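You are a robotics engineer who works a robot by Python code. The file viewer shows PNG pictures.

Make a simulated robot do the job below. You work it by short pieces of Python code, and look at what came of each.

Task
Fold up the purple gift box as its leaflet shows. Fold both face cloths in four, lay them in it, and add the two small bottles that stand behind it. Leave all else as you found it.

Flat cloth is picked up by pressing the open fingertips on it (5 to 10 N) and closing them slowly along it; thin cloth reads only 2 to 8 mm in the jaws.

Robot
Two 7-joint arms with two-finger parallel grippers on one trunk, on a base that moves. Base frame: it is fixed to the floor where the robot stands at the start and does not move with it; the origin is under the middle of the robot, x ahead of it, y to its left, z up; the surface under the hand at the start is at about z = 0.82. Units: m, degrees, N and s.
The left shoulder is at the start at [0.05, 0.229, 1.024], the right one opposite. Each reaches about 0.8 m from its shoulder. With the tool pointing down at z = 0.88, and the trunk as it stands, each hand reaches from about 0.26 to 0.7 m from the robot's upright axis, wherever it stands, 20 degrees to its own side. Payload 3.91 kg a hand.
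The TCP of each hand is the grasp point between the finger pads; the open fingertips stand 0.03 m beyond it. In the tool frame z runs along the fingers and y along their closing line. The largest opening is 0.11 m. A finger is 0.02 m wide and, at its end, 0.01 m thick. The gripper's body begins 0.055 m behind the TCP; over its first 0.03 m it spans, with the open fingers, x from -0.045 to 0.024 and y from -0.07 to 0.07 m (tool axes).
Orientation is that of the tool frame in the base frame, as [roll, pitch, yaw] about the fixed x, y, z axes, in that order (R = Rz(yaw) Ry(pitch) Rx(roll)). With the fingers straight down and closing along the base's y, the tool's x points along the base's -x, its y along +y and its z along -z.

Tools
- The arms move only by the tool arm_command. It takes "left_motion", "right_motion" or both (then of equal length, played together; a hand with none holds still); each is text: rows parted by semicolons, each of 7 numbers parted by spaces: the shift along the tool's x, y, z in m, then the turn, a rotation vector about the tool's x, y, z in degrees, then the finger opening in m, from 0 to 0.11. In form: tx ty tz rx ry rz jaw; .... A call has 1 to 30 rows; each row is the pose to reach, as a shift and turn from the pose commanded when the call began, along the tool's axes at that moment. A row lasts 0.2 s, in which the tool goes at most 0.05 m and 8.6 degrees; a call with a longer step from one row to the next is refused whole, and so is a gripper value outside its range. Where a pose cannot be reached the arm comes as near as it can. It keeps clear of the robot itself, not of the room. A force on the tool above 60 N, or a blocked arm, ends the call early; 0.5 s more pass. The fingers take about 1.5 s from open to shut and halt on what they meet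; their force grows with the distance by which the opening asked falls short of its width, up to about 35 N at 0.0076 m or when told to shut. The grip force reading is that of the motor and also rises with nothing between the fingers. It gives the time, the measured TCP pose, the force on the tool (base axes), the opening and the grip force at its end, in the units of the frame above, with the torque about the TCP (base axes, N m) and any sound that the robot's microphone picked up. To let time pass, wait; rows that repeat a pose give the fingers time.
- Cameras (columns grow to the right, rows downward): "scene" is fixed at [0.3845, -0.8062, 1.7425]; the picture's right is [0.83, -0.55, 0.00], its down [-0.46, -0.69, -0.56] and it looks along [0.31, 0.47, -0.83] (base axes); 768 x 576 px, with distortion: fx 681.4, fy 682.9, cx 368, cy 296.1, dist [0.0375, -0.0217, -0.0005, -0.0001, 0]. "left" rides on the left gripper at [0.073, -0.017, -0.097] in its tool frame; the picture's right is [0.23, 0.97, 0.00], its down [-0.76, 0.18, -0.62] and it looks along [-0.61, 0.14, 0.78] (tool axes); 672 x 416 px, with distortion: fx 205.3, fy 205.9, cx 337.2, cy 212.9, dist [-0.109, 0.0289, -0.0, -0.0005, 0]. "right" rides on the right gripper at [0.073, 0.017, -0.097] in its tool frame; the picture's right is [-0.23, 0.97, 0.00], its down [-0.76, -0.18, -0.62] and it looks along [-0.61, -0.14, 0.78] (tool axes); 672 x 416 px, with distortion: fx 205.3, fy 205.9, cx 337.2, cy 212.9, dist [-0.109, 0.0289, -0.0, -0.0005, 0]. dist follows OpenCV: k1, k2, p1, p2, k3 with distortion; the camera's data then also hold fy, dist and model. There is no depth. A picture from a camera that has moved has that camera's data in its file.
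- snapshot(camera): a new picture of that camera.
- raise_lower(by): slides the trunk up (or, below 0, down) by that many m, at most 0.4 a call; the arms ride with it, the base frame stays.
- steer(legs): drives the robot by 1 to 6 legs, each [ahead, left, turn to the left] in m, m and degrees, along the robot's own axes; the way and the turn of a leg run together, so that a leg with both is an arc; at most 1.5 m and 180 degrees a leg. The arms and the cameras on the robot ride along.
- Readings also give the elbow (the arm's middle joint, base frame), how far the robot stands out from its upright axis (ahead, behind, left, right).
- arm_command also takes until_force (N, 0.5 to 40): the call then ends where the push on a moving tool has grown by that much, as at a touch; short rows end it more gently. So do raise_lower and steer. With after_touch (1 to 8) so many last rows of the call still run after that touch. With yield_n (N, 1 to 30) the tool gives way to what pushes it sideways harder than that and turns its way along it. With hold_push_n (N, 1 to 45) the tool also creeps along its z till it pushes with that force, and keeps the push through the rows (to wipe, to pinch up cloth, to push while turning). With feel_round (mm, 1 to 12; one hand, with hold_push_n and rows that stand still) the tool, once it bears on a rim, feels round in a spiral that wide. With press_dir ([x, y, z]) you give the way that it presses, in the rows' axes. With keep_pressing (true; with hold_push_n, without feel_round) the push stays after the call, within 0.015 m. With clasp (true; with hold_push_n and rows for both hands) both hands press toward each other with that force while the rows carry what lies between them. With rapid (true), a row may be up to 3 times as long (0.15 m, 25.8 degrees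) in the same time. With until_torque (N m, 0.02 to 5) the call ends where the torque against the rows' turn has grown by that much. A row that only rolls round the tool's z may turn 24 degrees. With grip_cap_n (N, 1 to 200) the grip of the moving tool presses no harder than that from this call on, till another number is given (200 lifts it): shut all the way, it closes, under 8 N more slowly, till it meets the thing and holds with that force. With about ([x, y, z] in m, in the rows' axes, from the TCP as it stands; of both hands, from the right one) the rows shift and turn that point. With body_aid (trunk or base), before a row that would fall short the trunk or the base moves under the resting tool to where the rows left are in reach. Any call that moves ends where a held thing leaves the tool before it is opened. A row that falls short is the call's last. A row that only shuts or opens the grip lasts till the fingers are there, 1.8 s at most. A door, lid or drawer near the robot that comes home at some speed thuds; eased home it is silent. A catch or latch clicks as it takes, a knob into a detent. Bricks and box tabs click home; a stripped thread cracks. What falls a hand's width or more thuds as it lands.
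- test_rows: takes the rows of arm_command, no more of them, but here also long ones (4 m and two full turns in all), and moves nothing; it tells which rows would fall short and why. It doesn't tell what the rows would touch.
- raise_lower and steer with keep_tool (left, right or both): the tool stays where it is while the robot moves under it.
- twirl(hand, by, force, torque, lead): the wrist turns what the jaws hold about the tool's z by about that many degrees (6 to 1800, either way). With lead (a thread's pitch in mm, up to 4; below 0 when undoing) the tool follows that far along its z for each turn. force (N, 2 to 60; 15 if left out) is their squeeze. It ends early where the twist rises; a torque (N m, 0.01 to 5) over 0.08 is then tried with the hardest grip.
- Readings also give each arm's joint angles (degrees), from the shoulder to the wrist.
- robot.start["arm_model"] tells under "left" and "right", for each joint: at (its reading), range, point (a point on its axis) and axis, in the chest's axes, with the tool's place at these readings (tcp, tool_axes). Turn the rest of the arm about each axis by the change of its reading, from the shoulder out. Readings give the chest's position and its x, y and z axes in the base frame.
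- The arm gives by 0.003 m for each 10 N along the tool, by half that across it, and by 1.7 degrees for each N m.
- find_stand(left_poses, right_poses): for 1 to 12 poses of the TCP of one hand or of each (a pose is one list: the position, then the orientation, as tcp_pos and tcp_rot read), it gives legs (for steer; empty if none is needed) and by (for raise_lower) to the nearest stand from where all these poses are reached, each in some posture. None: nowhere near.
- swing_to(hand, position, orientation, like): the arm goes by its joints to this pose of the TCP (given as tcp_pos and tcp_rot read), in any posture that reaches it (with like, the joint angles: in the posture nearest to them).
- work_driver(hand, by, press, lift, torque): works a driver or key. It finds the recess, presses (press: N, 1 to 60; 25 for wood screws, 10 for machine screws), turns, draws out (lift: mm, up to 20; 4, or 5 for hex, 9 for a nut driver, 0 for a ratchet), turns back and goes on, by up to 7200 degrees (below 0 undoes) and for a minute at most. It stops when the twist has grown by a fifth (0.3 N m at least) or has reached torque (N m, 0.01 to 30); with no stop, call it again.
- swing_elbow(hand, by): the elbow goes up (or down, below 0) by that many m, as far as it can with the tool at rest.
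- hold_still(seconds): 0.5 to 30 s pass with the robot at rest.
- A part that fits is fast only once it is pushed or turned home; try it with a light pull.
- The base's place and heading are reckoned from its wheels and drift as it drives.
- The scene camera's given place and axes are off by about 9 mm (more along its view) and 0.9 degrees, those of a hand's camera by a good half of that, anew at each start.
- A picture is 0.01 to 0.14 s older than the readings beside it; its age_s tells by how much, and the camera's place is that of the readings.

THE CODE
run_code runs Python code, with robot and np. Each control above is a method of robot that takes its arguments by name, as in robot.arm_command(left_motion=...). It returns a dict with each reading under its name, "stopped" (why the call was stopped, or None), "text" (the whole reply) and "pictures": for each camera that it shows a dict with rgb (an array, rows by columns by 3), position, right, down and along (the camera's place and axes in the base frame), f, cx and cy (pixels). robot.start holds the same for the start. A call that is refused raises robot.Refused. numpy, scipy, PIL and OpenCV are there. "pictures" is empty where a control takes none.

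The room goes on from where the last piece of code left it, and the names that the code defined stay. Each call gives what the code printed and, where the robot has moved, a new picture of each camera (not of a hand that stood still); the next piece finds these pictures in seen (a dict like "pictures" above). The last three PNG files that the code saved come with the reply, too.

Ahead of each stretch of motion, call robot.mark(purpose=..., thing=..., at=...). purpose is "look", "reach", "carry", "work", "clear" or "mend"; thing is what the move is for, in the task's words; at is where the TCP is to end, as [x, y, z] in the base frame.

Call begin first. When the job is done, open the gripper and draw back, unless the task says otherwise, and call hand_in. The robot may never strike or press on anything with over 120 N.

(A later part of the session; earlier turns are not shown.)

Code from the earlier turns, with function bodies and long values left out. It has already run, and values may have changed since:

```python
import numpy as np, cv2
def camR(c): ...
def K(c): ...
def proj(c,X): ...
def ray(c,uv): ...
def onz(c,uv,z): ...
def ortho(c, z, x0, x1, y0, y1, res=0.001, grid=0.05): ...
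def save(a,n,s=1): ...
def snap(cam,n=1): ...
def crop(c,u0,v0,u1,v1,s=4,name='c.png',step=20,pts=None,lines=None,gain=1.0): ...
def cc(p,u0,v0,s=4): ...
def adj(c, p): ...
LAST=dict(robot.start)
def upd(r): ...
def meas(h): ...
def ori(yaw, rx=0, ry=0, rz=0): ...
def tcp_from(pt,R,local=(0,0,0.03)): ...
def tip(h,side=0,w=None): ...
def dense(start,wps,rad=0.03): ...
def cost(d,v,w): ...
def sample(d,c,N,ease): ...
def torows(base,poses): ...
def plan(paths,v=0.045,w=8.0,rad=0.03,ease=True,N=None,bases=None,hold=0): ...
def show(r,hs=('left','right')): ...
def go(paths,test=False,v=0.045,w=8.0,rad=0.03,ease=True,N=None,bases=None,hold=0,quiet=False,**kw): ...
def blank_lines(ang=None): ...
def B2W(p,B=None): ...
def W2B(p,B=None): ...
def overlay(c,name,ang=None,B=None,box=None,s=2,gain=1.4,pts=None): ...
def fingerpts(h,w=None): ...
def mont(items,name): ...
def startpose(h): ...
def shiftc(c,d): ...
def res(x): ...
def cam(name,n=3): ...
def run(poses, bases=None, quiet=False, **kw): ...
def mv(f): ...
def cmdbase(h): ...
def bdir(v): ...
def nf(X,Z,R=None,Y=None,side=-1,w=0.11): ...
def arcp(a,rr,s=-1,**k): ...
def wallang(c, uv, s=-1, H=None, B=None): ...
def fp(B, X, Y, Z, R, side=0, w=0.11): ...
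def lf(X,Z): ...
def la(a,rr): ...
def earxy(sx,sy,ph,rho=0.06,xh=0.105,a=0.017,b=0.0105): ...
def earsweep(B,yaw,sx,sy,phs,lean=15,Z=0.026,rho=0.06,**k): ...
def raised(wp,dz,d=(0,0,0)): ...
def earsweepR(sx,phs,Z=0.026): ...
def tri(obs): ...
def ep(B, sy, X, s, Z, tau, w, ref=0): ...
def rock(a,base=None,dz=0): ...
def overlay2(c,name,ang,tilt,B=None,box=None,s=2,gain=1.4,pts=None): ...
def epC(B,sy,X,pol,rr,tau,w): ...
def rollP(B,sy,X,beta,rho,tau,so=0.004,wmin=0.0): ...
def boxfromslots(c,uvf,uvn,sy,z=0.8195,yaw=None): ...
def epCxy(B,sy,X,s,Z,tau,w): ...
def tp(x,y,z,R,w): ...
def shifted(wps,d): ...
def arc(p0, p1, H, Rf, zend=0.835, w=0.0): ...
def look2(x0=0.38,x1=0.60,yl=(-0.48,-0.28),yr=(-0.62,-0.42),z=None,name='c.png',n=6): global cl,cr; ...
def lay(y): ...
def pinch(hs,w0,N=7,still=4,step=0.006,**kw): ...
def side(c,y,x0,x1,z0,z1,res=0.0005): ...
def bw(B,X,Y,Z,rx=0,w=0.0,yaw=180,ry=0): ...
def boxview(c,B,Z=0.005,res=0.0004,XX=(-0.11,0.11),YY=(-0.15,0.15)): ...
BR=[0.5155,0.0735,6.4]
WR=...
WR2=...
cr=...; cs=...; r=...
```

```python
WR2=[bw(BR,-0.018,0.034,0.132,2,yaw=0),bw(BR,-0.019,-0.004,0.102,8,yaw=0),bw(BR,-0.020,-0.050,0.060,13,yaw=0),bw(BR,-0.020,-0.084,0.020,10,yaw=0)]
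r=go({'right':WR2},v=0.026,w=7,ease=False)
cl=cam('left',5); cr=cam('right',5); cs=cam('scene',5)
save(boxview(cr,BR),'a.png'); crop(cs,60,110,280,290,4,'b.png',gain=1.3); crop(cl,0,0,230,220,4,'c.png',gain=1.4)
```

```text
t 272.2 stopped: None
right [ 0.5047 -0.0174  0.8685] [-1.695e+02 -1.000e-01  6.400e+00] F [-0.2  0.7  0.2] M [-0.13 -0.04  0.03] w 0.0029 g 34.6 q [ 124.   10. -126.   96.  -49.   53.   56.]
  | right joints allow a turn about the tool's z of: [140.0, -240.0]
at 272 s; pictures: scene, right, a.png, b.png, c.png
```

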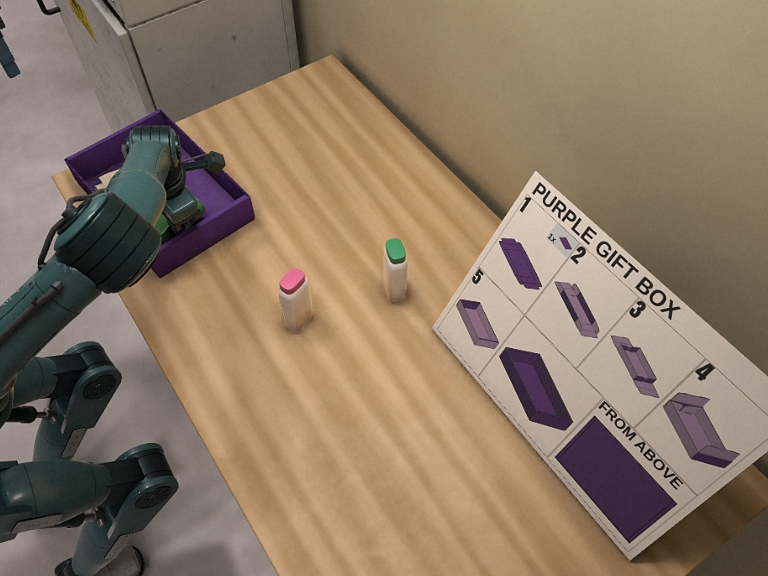

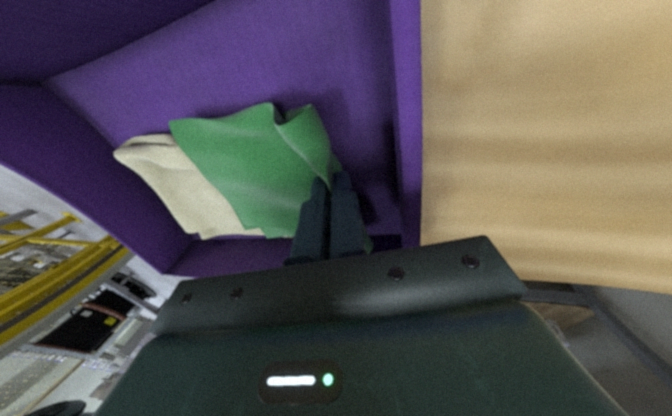

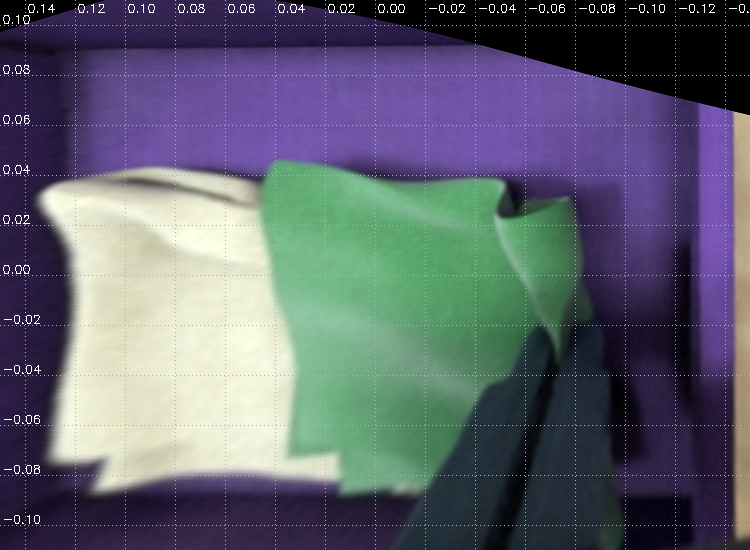

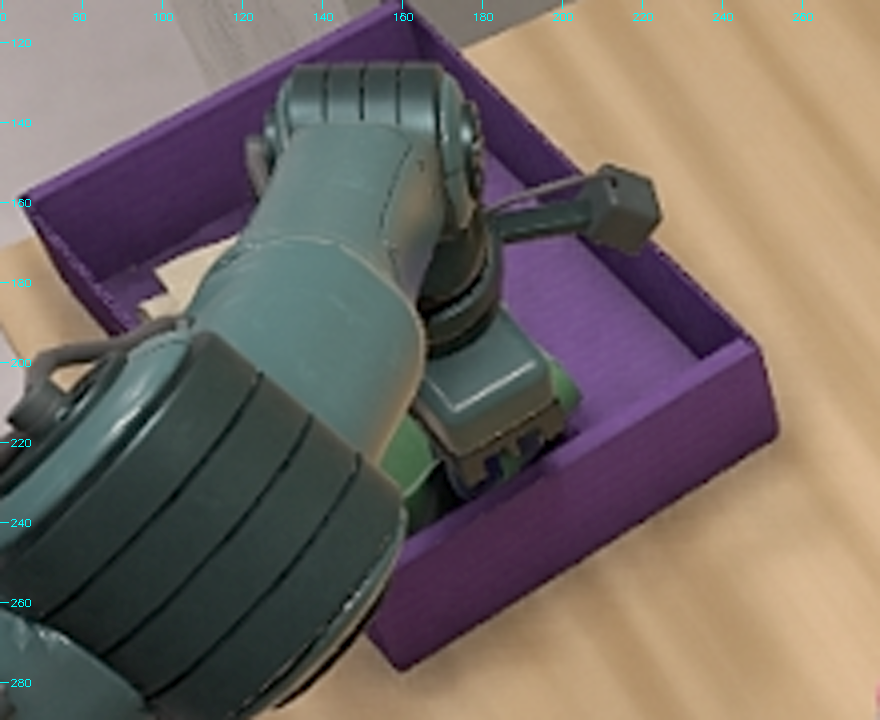

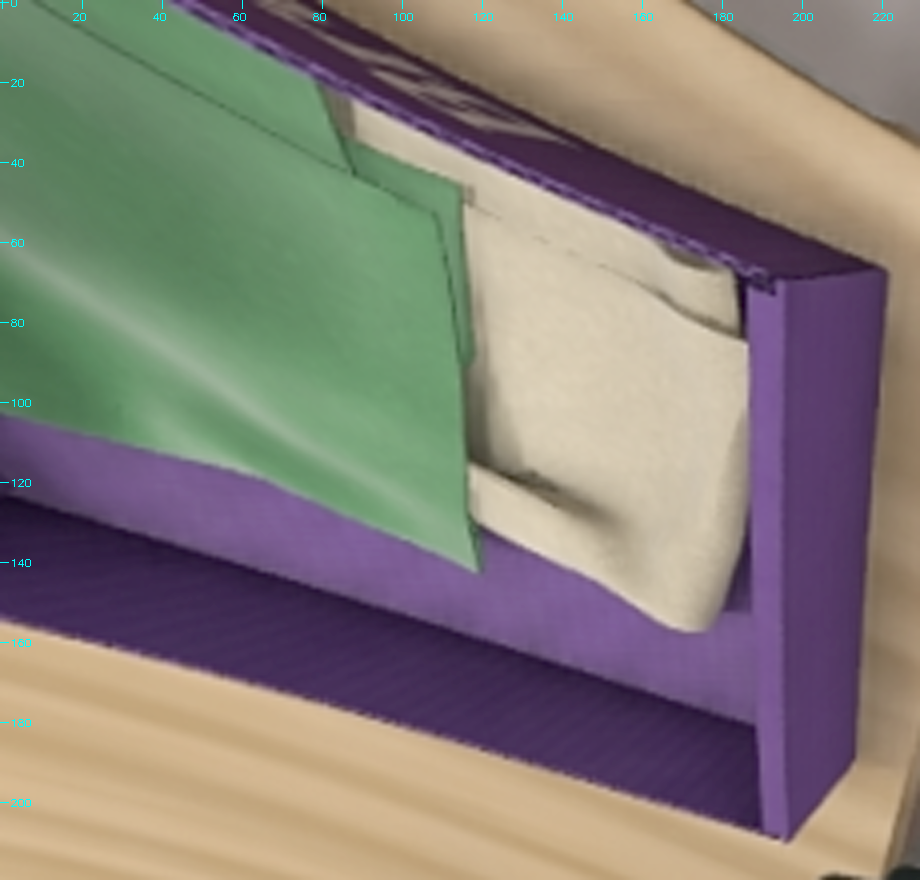

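```python
robot.mark(purpose='clear',thing='green face cloth',at=[0.505,-0.022,0.925])
P=[bw(BR,-0.020,-0.090,0.018,6,0.0,yaw=0),bw(BR,-0.020,-0.090,0.017,5,0.012,yaw=0),bw(BR,-0.020,-0.090,0.019,4,0.022,yaw=0),bw(BR,-0.020,-0.092,0.029,2,0.024,yaw=0),bw(BR,-0.020,-0.094,0.050,0,0.024,yaw=0),bw(BR,-0.020,-0.095,0.078,0,0.024,yaw=0)]
r=run({'right':P})
cr=cam('right',6); cs=cam('scene',5)
save(boxview(cr,BR,Z=0.01),'a.png'); crop(cr,150,40,450,260,3.3,'b.png',gain=1.4)
```

```text
t 273.9 stopped: None
right [ 0.5067 -0.0221  0.9287] [179.6   0.    6.3] F [ 0.   0.  -0.5] M [ 0.   -0.01  0.  ] w 0.0239 g 0.0 q [ 131.    5. -125.   90.  -45.   68.   56.]
  | right joints allow a turn about the tool's z of: [130.0, -240.0]
at 274 s; pictures: scene, right, a.png, b.png
```

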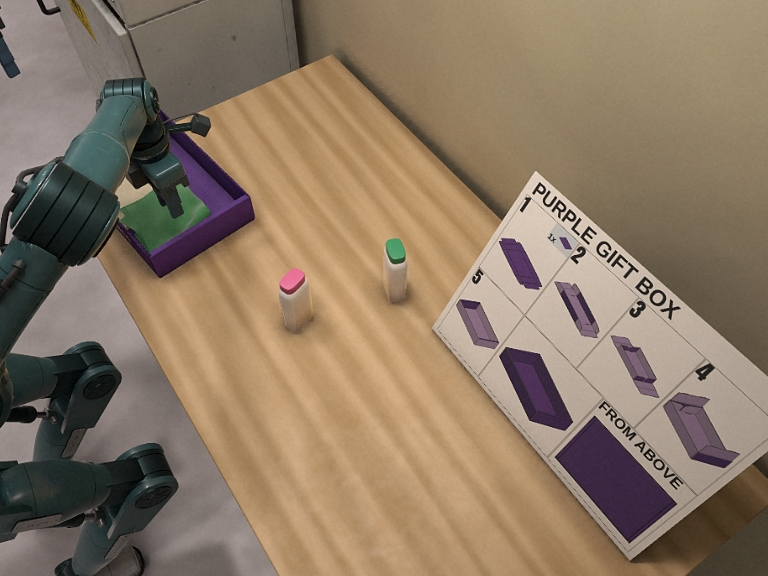

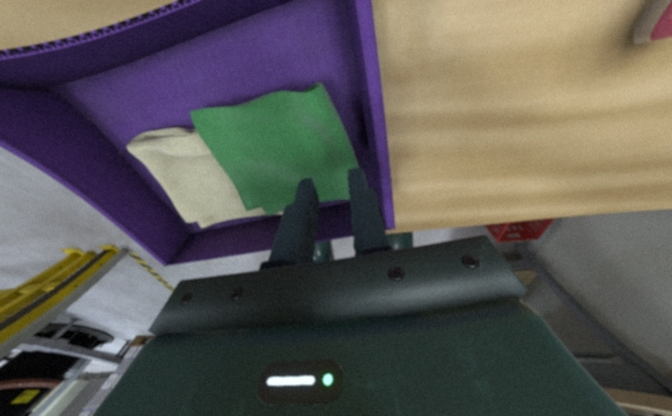

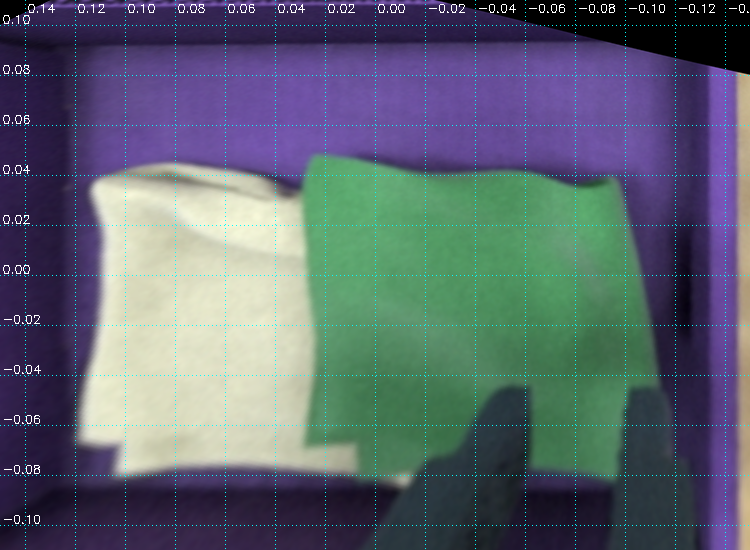

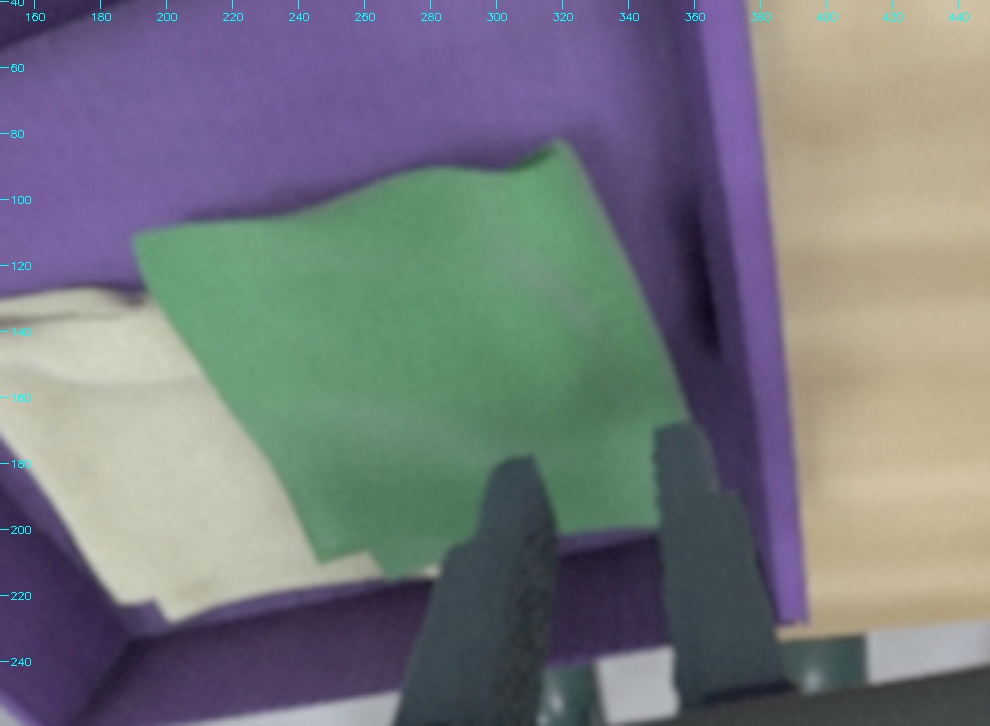

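```python
RP=ori(0,ry=-15,rz=17)
g=np.array([0.592,-0.281,0.918])   # TCP at the grasp
pre=g-RP.apply([0,0,0.072])
WR=[tp(0.525,-0.09,0.955,ori(0,ry=-4,rz=9),0.04),(pre+[-0.012,0.06,0.004],ori(0,ry=-12,rz=15),0.06),(pre,RP,0.064)]
r=go({'right':WR+[(g,RP,0.064)]},test=True)
if 'every row' in r['text']:
    robot.mark(purpose='reach',thing='small bottle with the pink cap',at=[float(v) for v in g])
    r=go({'right':WR})
    cr=cam('right',6); cs=cam('scene',5)
    save(np.hstack([ortho(cr,0.93,0.54,0.66,-0.34,-0.22,0.00025,grid=0.02),ortho(cr,0.8185,0.54,0.66,-0.34,-0.22,0.00025,grid=0.02)]),'a.png')
    crop(cs,60,110,280,290,4,'b.png',gain=1.3)
```

```text
10 rows: every row is in reach
t 275.8 stopped: None
right [ 0.5741 -0.2871  0.9859] [180.  -14.7  17.1] F [ 0.3 -0.4 -1.3] M [ 0.06 -0.02  0.02] w 0.0636 g 0.0 q [ 135.   49. -125.   97.  -68.   75.   23.]
  | right joints allow a turn about the tool's z of: [150.0, -190.0]
at 276 s; pictures: scene, right, a.png, b.png
```

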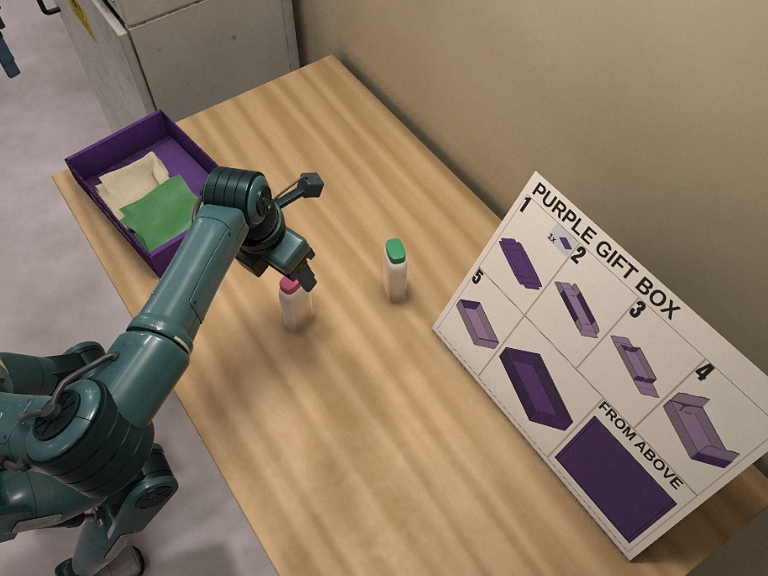

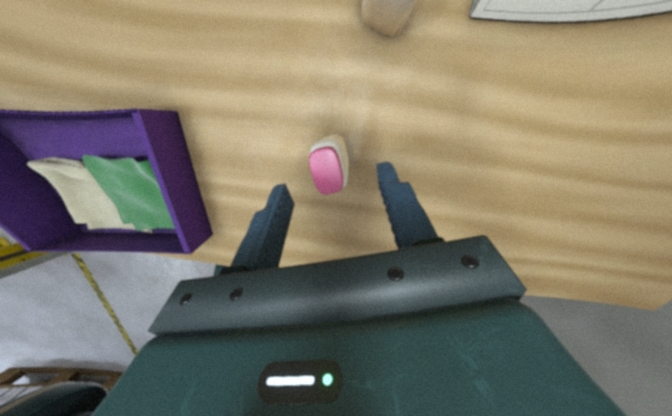

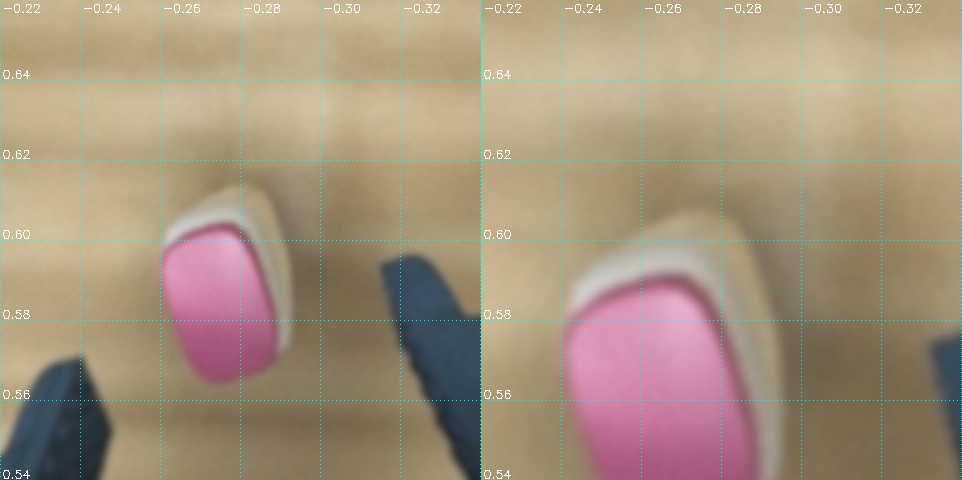

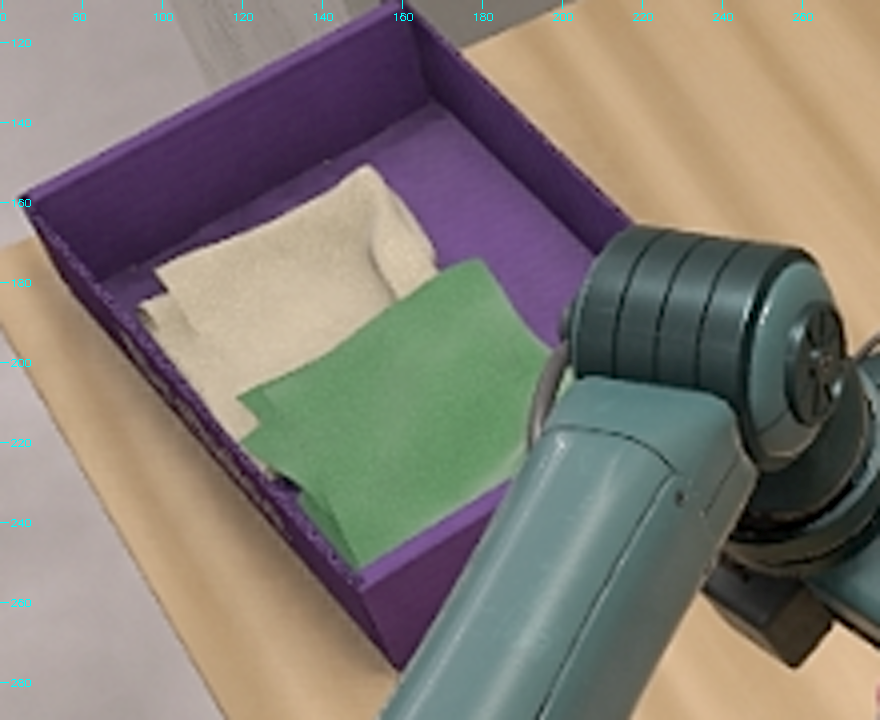

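```python
RP=ori(0,ry=-15,rz=19)
g=np.array([0.5815,-0.278,0.920])
r=go({'right':[(g-RP.apply([0,0,0.04]),RP,0.06),(g,RP,0.05)]},v=0.03,quiet=True)
r=run({'right':[(g,RP,0.0)]},bases={'right':(g,RP)},grip_cap_n=16)
cr=cam('right',6); crop(cr,240,90,440,260,4,'a.png',gain=1.3)
```

```text
t 278.9 stopped: None
right [ 0.5819 -0.2774  0.9204] [-179.9  -15.    18.8] F [ 0.6  0.1 -1. ] M [-0.01  0.05  0.  ] w 0.0289 g 13.3 q [ 126.   50. -124.  100.  -75.   68.   25.]
  | right joints allow a turn about the tool's z of: [150.0, -190.0]
at 279 s; pictures: scene, right, a.png
```

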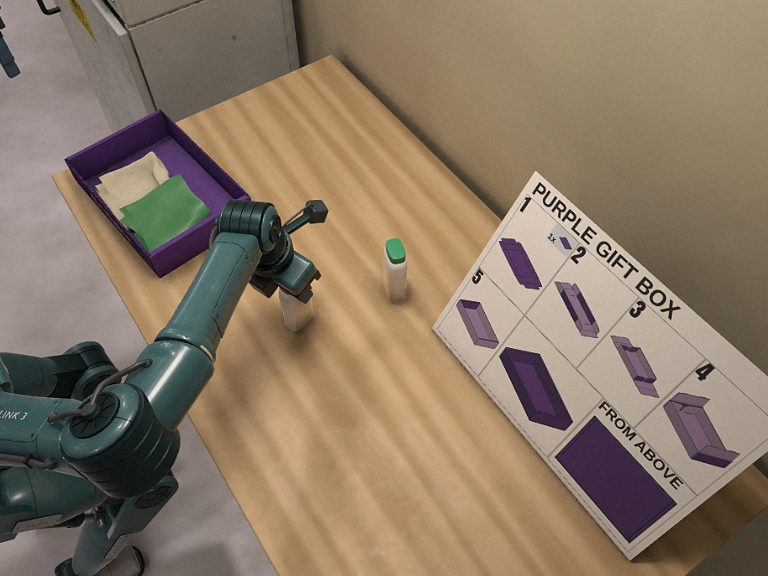

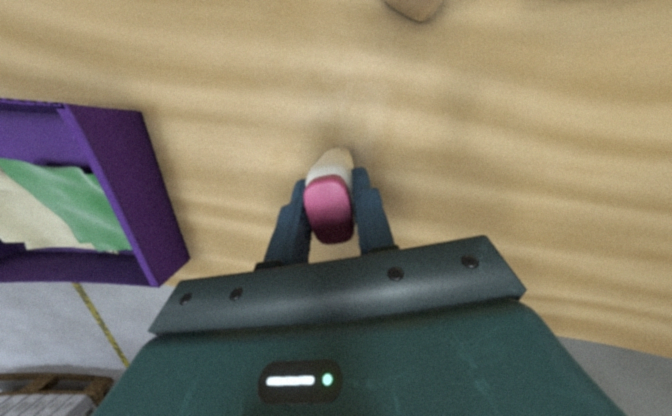

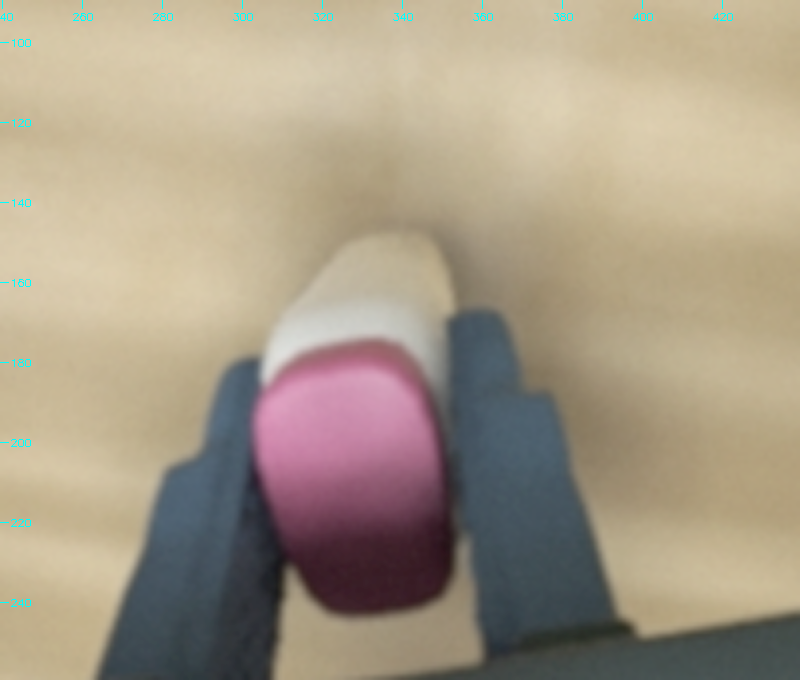

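```python
RP2=ori(0,ry=-15,rz=96.4)
def slot(X,Y,z,R): 
    p=B2W([X,Y,0],BR); p[2]=z; return (p,R,0.0)
gp=meas('right')[0]
WR=[(gp+[0,0.005,0.085],ori(0,ry=-15,rz=27),0.0),slot(0.070,-0.10,1.008,ori(0,ry=-15,rz=75)),slot(0.071,0.054,1.008,RP2),slot(0.071,0.054,0.992,RP2)]
r=go({'right':WR+[slot(0.071,0.054,0.923,RP2)]},test=True)
if 'every row' in r['text']:
    robot.mark(purpose='carry',thing='small bottle with the pink cap',at=[float(v) for v in slot(0.071,0.054,0.923,RP2)[0]])
    r=go({'right':WR},v=0.04,rad=0.03)
    cr=cam('right',6); cl=cam('left',5); cs=cam('scene',5)
    pts=proj(cr,B2W(np.array([[0.071+dx,0.058+dy,0.001] for dx in(-0.015,0.015) for dy in(-0.023,0.023)]),BR))
    crop(cr,200,40,460,260,3.6,'a.png',gain=1.4,pts=pts); crop(cs,60,60,280,290,4,'b.png',gain=1.3)
```

```text
15 rows: every row is in reach
t 282.3 stopped: None
right [0.5797 0.1351 0.9919] [179.9 -15.   96.7] F [-0.1  0.7 -0.8] M [-0.13 -0.04  0.01] w 0.0287 g 17.4 q [111. -18. -98.  34. -56.  88. -44.]
  | right joints allow a turn about the tool's z of: [220.0, -130.0]
at 282 s; pictures: scene, right, a.png, b.png
```

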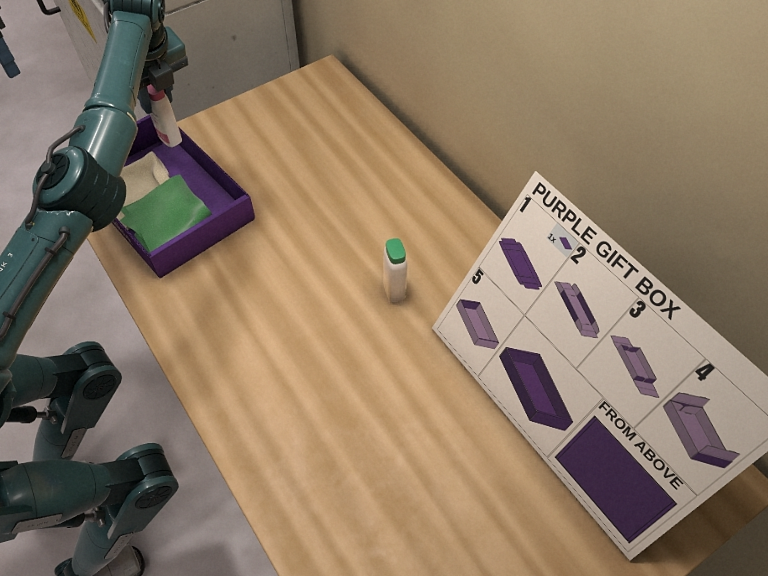

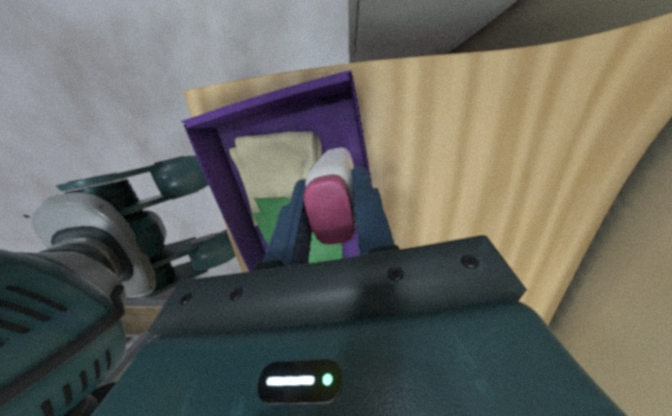

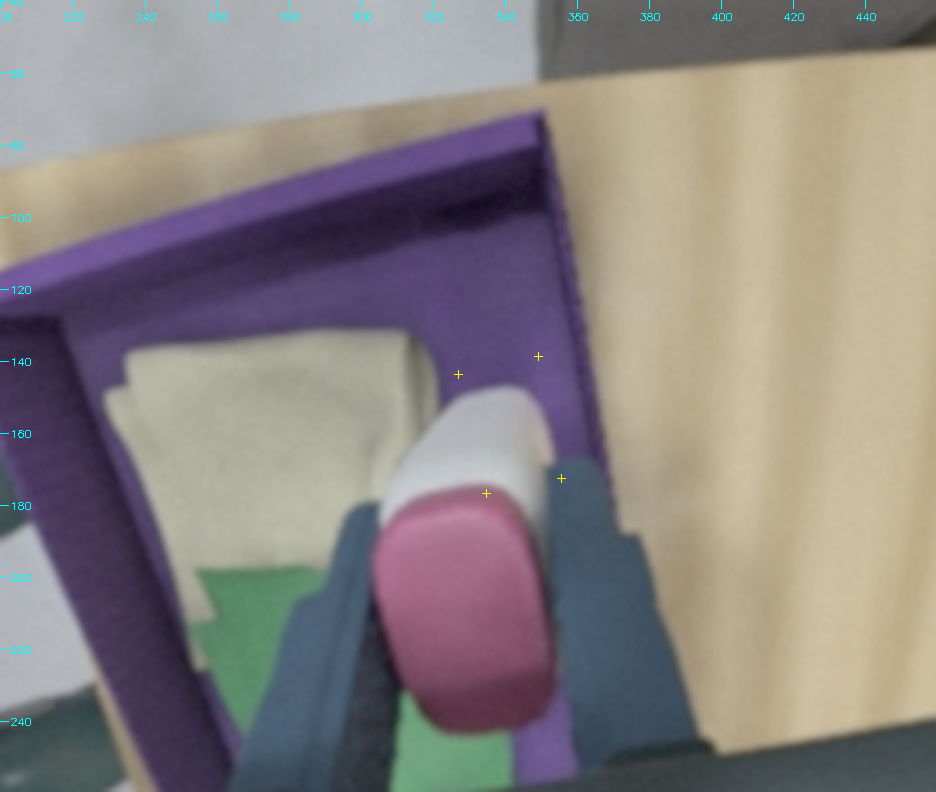

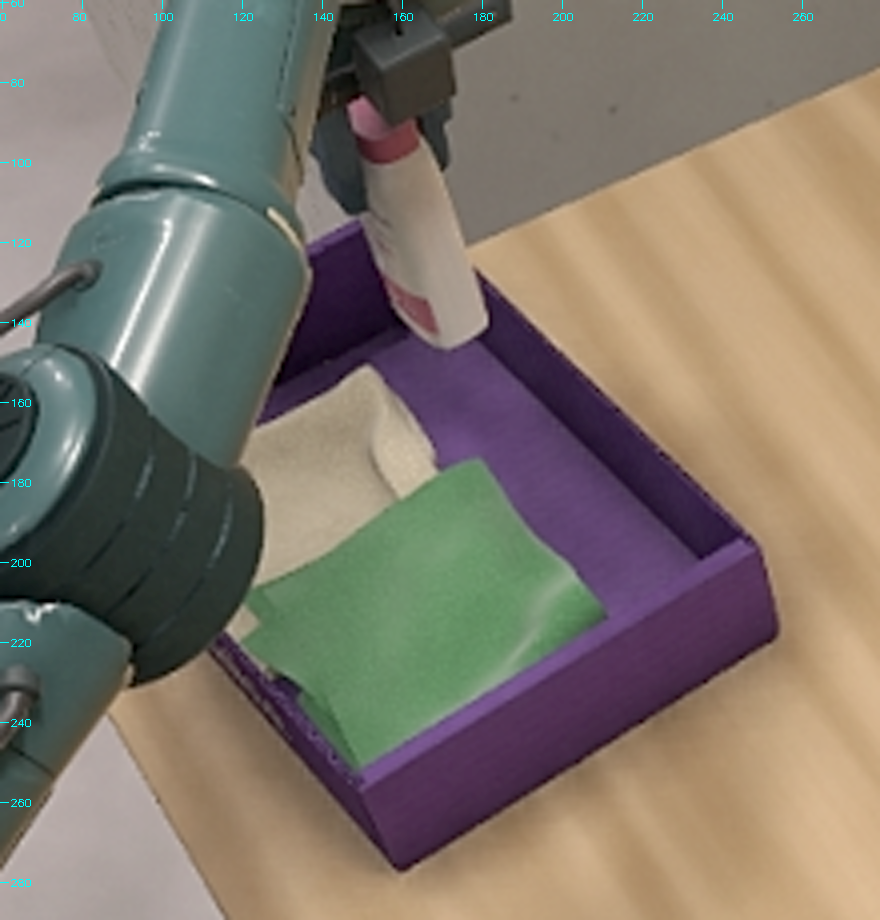

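```python
r=go({'right':[slot(0.0725,0.054,0.930,RP2)]},v=0.025,quiet=True)
b0=slot(0.0725,0.054,0.930,RP2)
r=run({'right':[slot(0.0725,0.054,z,RP2) for z in (0.927,0.924,0.922,0.920,0.918)]},bases={'right':b0[:2]},until_force=2.5)
cr=cam('right',6); cs=cam('scene',5)
crop(cr,200,40,460,260,3.6,'a.png',gain=1.4); crop(cs,60,60,280,290,4,'b.png',gain=1.3)
```

```text
t 284.9 stopped: stopped in row 4 (right hand): the force on the tool changed by as much as was asked; the commanded pose now lies on the row's line, as far along as the tool got
right [0.5813 0.1352 0.9239] [179.9 -15.   96.2] F [0.  1.2 0.9] M [-0.16  0.   -0.01] w 0.0287 g 17.4 q [ 105.  -15. -101.   43.  -60.   79.  -40.]
  | right joints allow a turn about the tool's z of: [220.0, -130.0] | stopped in row 4 (right hand): the force on the tool changed by as much as was asked; the commanded pose now lies on the row's line, as far along as the tool got
at 285 s; pictures: scene, right, a.png, b.png
```

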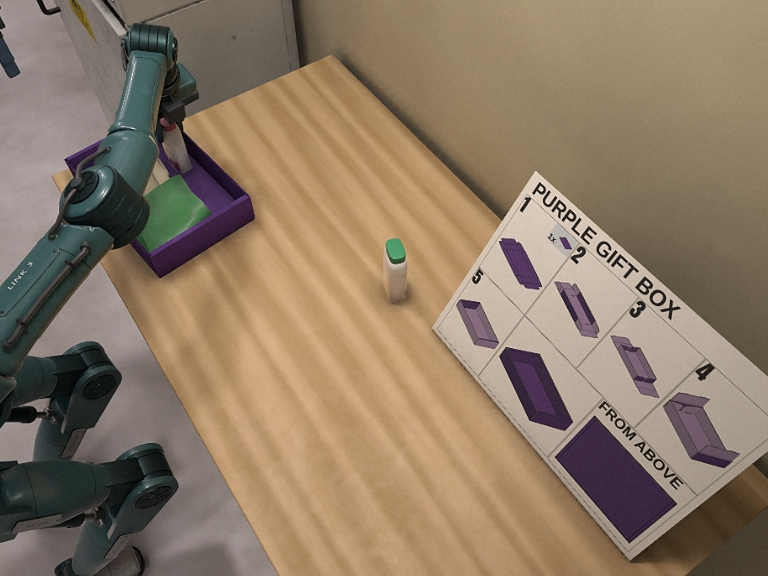

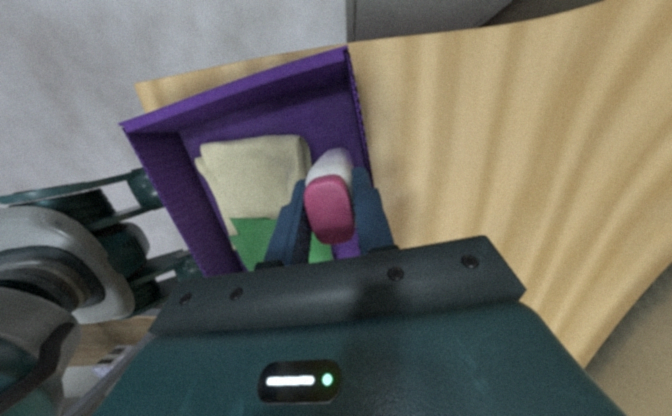

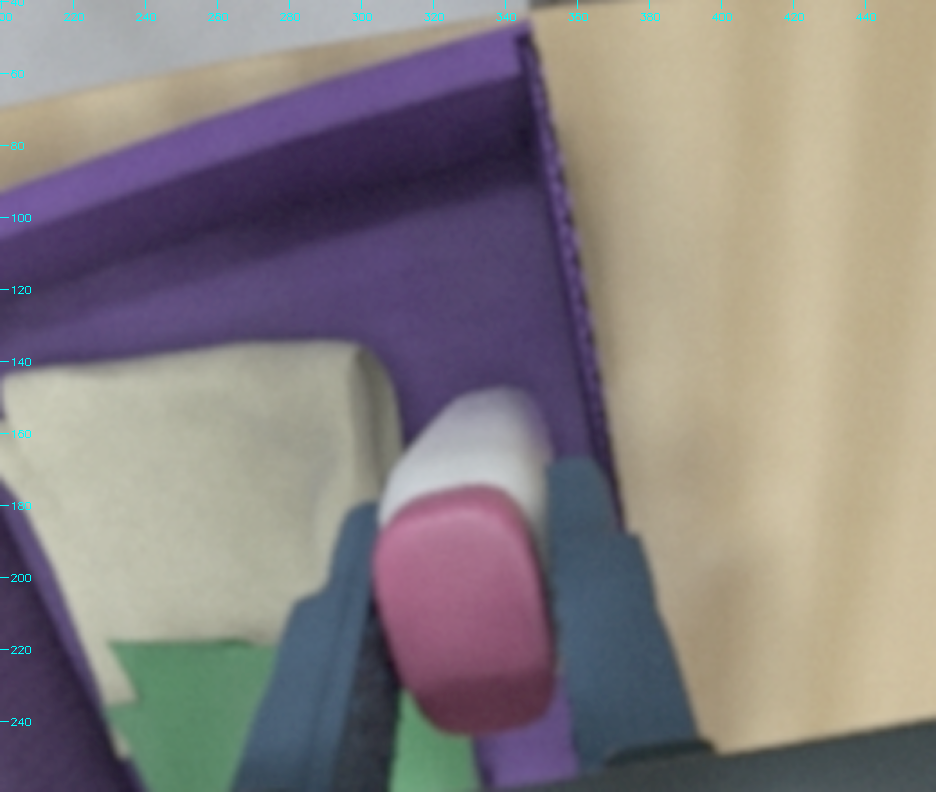

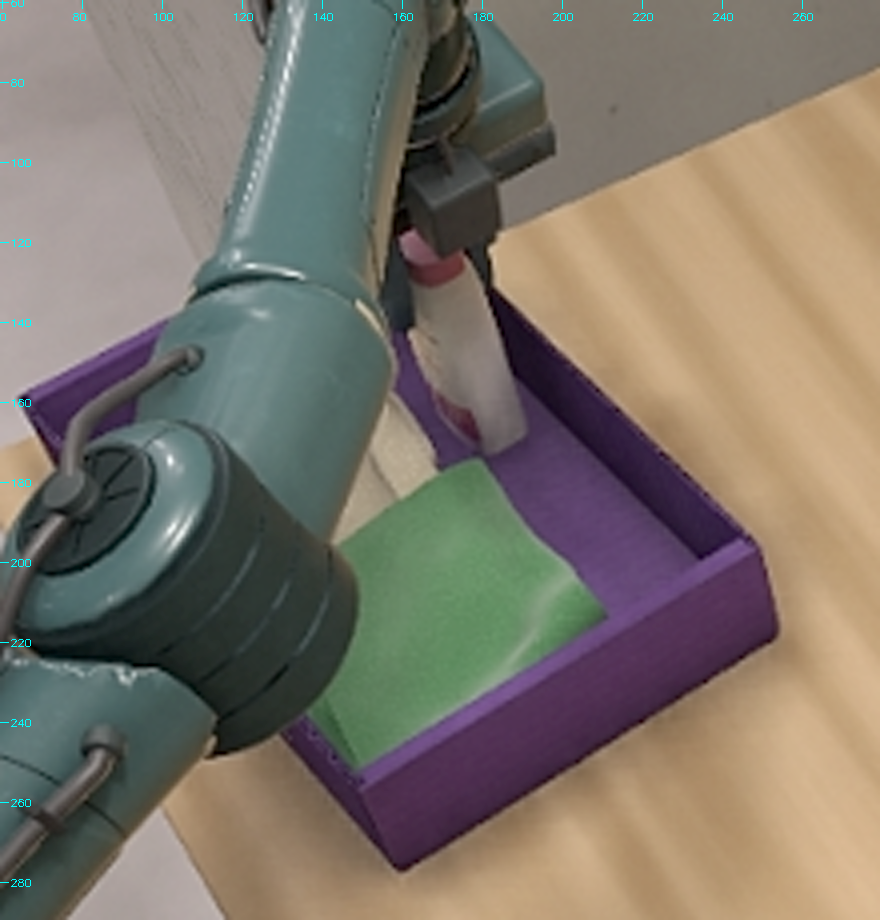

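```python
robot.mark(purpose='clear',thing='small bottle with the pink cap',at=[0.583,0.117,0.99])
p,R=meas('right')
r=run({'right':[(p,R,0.052)]},quiet=True); print(LAST['right_width'])
RG=ori(0,ry=-18,rz=-20)
g2=np.array([0.736,-0.3155,0.920]); pre2=g2-RG.apply([0,0,0.075])
WR=[(p-R.apply([0,0,0.078]),R,0.052),(np.array([0.64,-0.12,1.01]),ori(0,ry=-17,rz=35),0.07),(pre2+[-0.01,0.03,0.008],ori(0,ry=-18,rz=-12),0.075),(pre2,RG,0.075)]
r=go({'right':WR+[(g2,RG,0.075)]},test=True)
if 'every row' in r['text'] and LAST['right_width']>0.045:
    robot.mark(purpose='reach',thing='small bottle with the green cap',at=[float(v) for v in g2])
    r=go({'right':WR},rad=0.015)
    cr=cam('right',6); cs=cam('scene',5)
    save(np.hstack([ortho(cr,0.93,0.68,0.80,-0.38,-0.26,0.00025,grid=0.02),ortho(cr,0.8185,0.68,0.80,-0.38,-0.26,0.00025,grid=0.02)]),'a.png')
    crop(cs,60,90,280,290,4,'b.png',gain=1.3)
```

```text
0.0517
19 rows: every row is in reach
t 289.7 stopped: None
right [ 0.7147 -0.3081  0.991 ] [179.8 -17.7 -20.2] F [ 0.7 -1.  -2.5] M [0.08 0.01 0.04] w 0.0756 g 0.0 q [ 120.   27. -124.   55.  -70.   78.   42.]
  | right joints allow a turn about the tool's z of: [130.0, -210.0]
at 290 s; pictures: scene, right, a.png, b.png
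```

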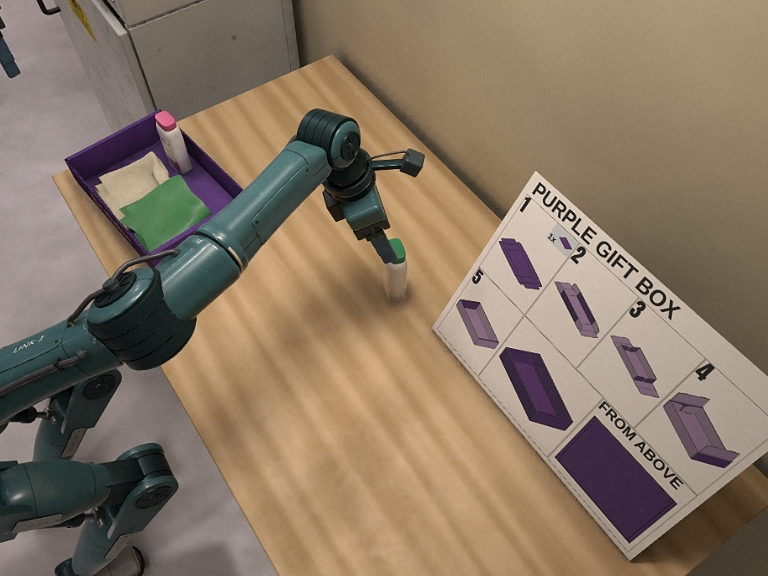

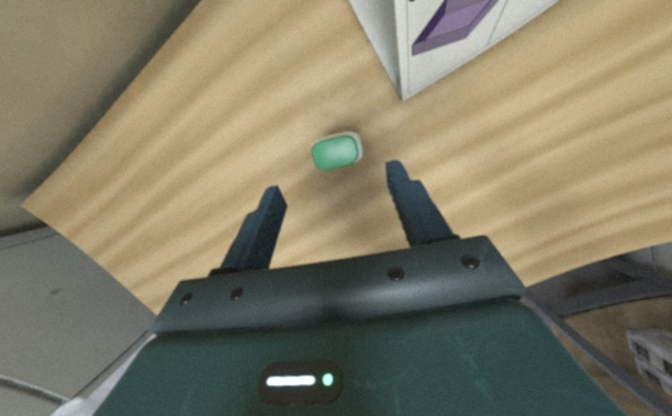

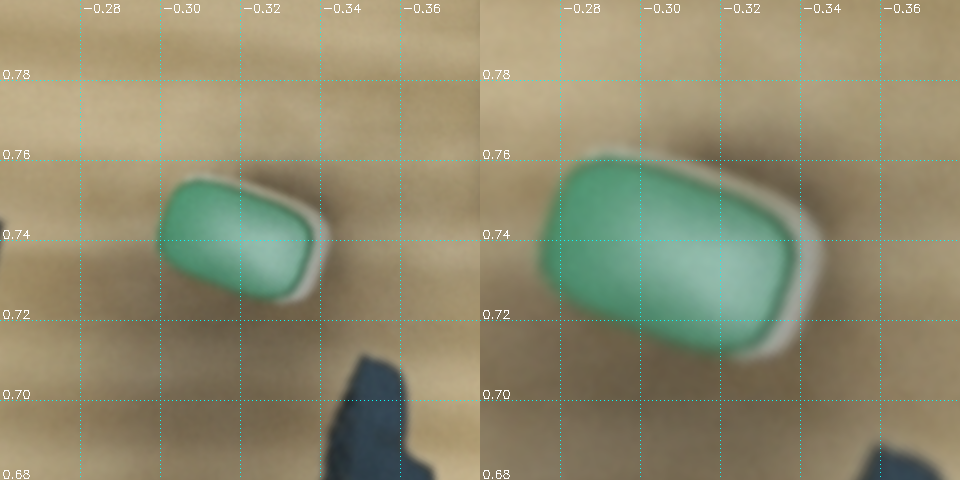

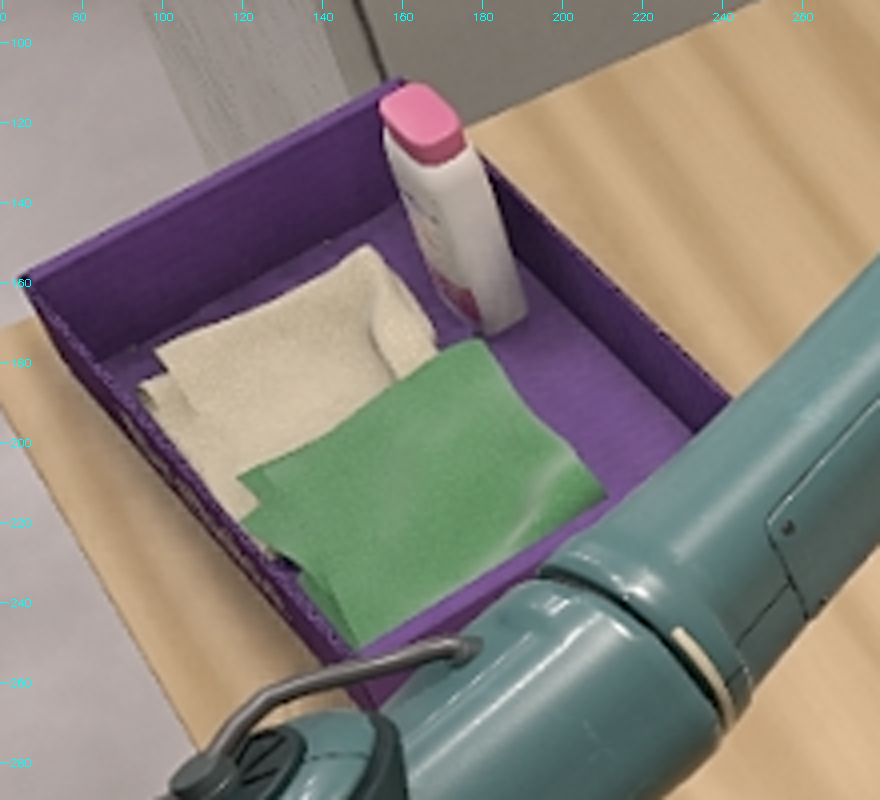

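```python
RG=ori(0,ry=-18,rz=-19); g2=np.array([0.7350,-0.3175,0.920])
r=go({'right':[(g2-RG.apply([0,0,0.04]),RG,0.072),(g2,RG,0.064)]},v=0.03,quiet=True)
r=run({'right':[(g2,RG,0.0)]},bases={'right':(g2,RG)},grip_cap_n=16)
cr=cam('right',6); crop(cr,240,90,440,260,4,'a.png',gain=1.3)
```

```text
t 292.6 stopped: None
right [ 0.7348 -0.3177  0.9205] [-179.9  -18.2  -18.8] F [ 0.7 -1.3 -1.9] M [ 0.08 -0.01  0.05] w 0.0452 g 13.6 q [ 113.   26. -126.   53.  -70.   70.   40.]
  | right joints allow a turn about the tool's z of: [130.0, -210.0]
at 293 s; pictures: scene, right, a.png
```

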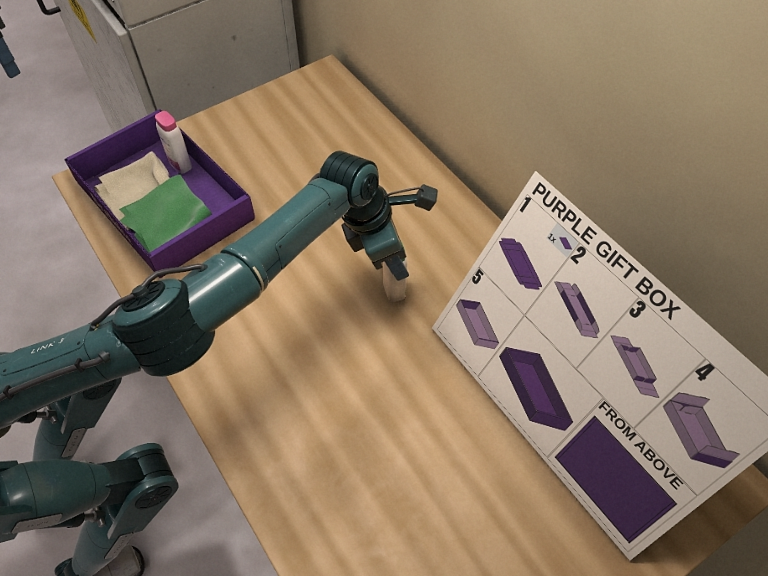

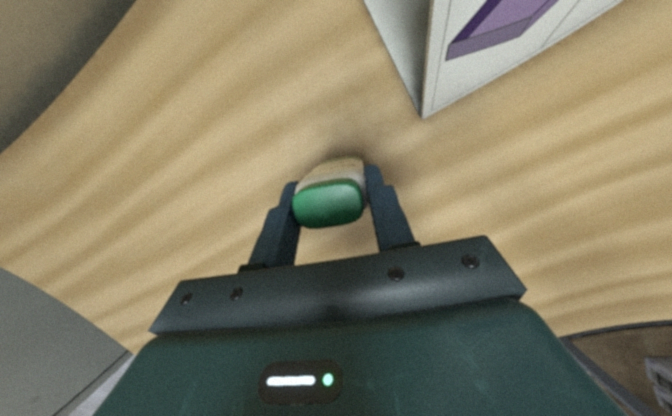

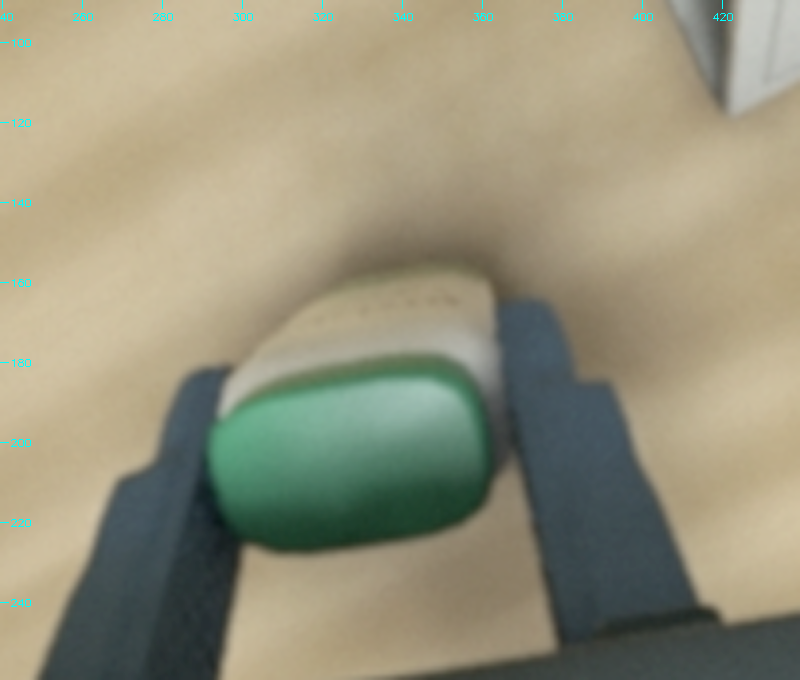

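```python
RG2=ori(0,ry=-18,rz=6.4)
gp=meas('right')[0]
WR=[(gp+[-0.012,0.008,0.075],ori(0,ry=-18,rz=-17),0.0),slot(0.085,-0.16,1.008,ori(0,ry=-18,rz=2)),slot(0.0660,-0.055,1.008,RG2),slot(0.0660,-0.055,0.992,RG2)]
r=go({'right':WR+[slot(0.066,-0.055,0.923,RG2)]},test=True)
if 'every row' in r['text']:
    robot.mark(purpose='carry',thing='small bottle with the green cap',at=[float(v) for v in slot(0.066,-0.055,0.923,RG2)[0]])
    r=go({'right':WR},v=0.04,rad=0.03)
    cr=cam('right',6); cs=cam('scene',5)
    save(np.hstack([boxview(cr,BR,Z=0.06,XX=(-0.11,0.13)),boxview(cr,BR,Z=0.008,XX=(-0.11,0.13))]),'a.png'); crop(cr,200,100,440,270,4,'b.png',gain=1.4)
```

```text
13 rows: every row is in reach
t 295.6 stopped: None
right [0.5868 0.0266 0.9918] [179.8 -18.1   6.4] F [ 0.7 -0.1 -2.7] M [0.   0.03 0.01] w 0.0452 g 13.6 q [ 126.    0. -113.   73.  -64.   73.   59.]
  | right joints allow a turn about the tool's z of: [130.0, -230.0]
at 296 s; pictures: scene, right, a.png, b.png
```

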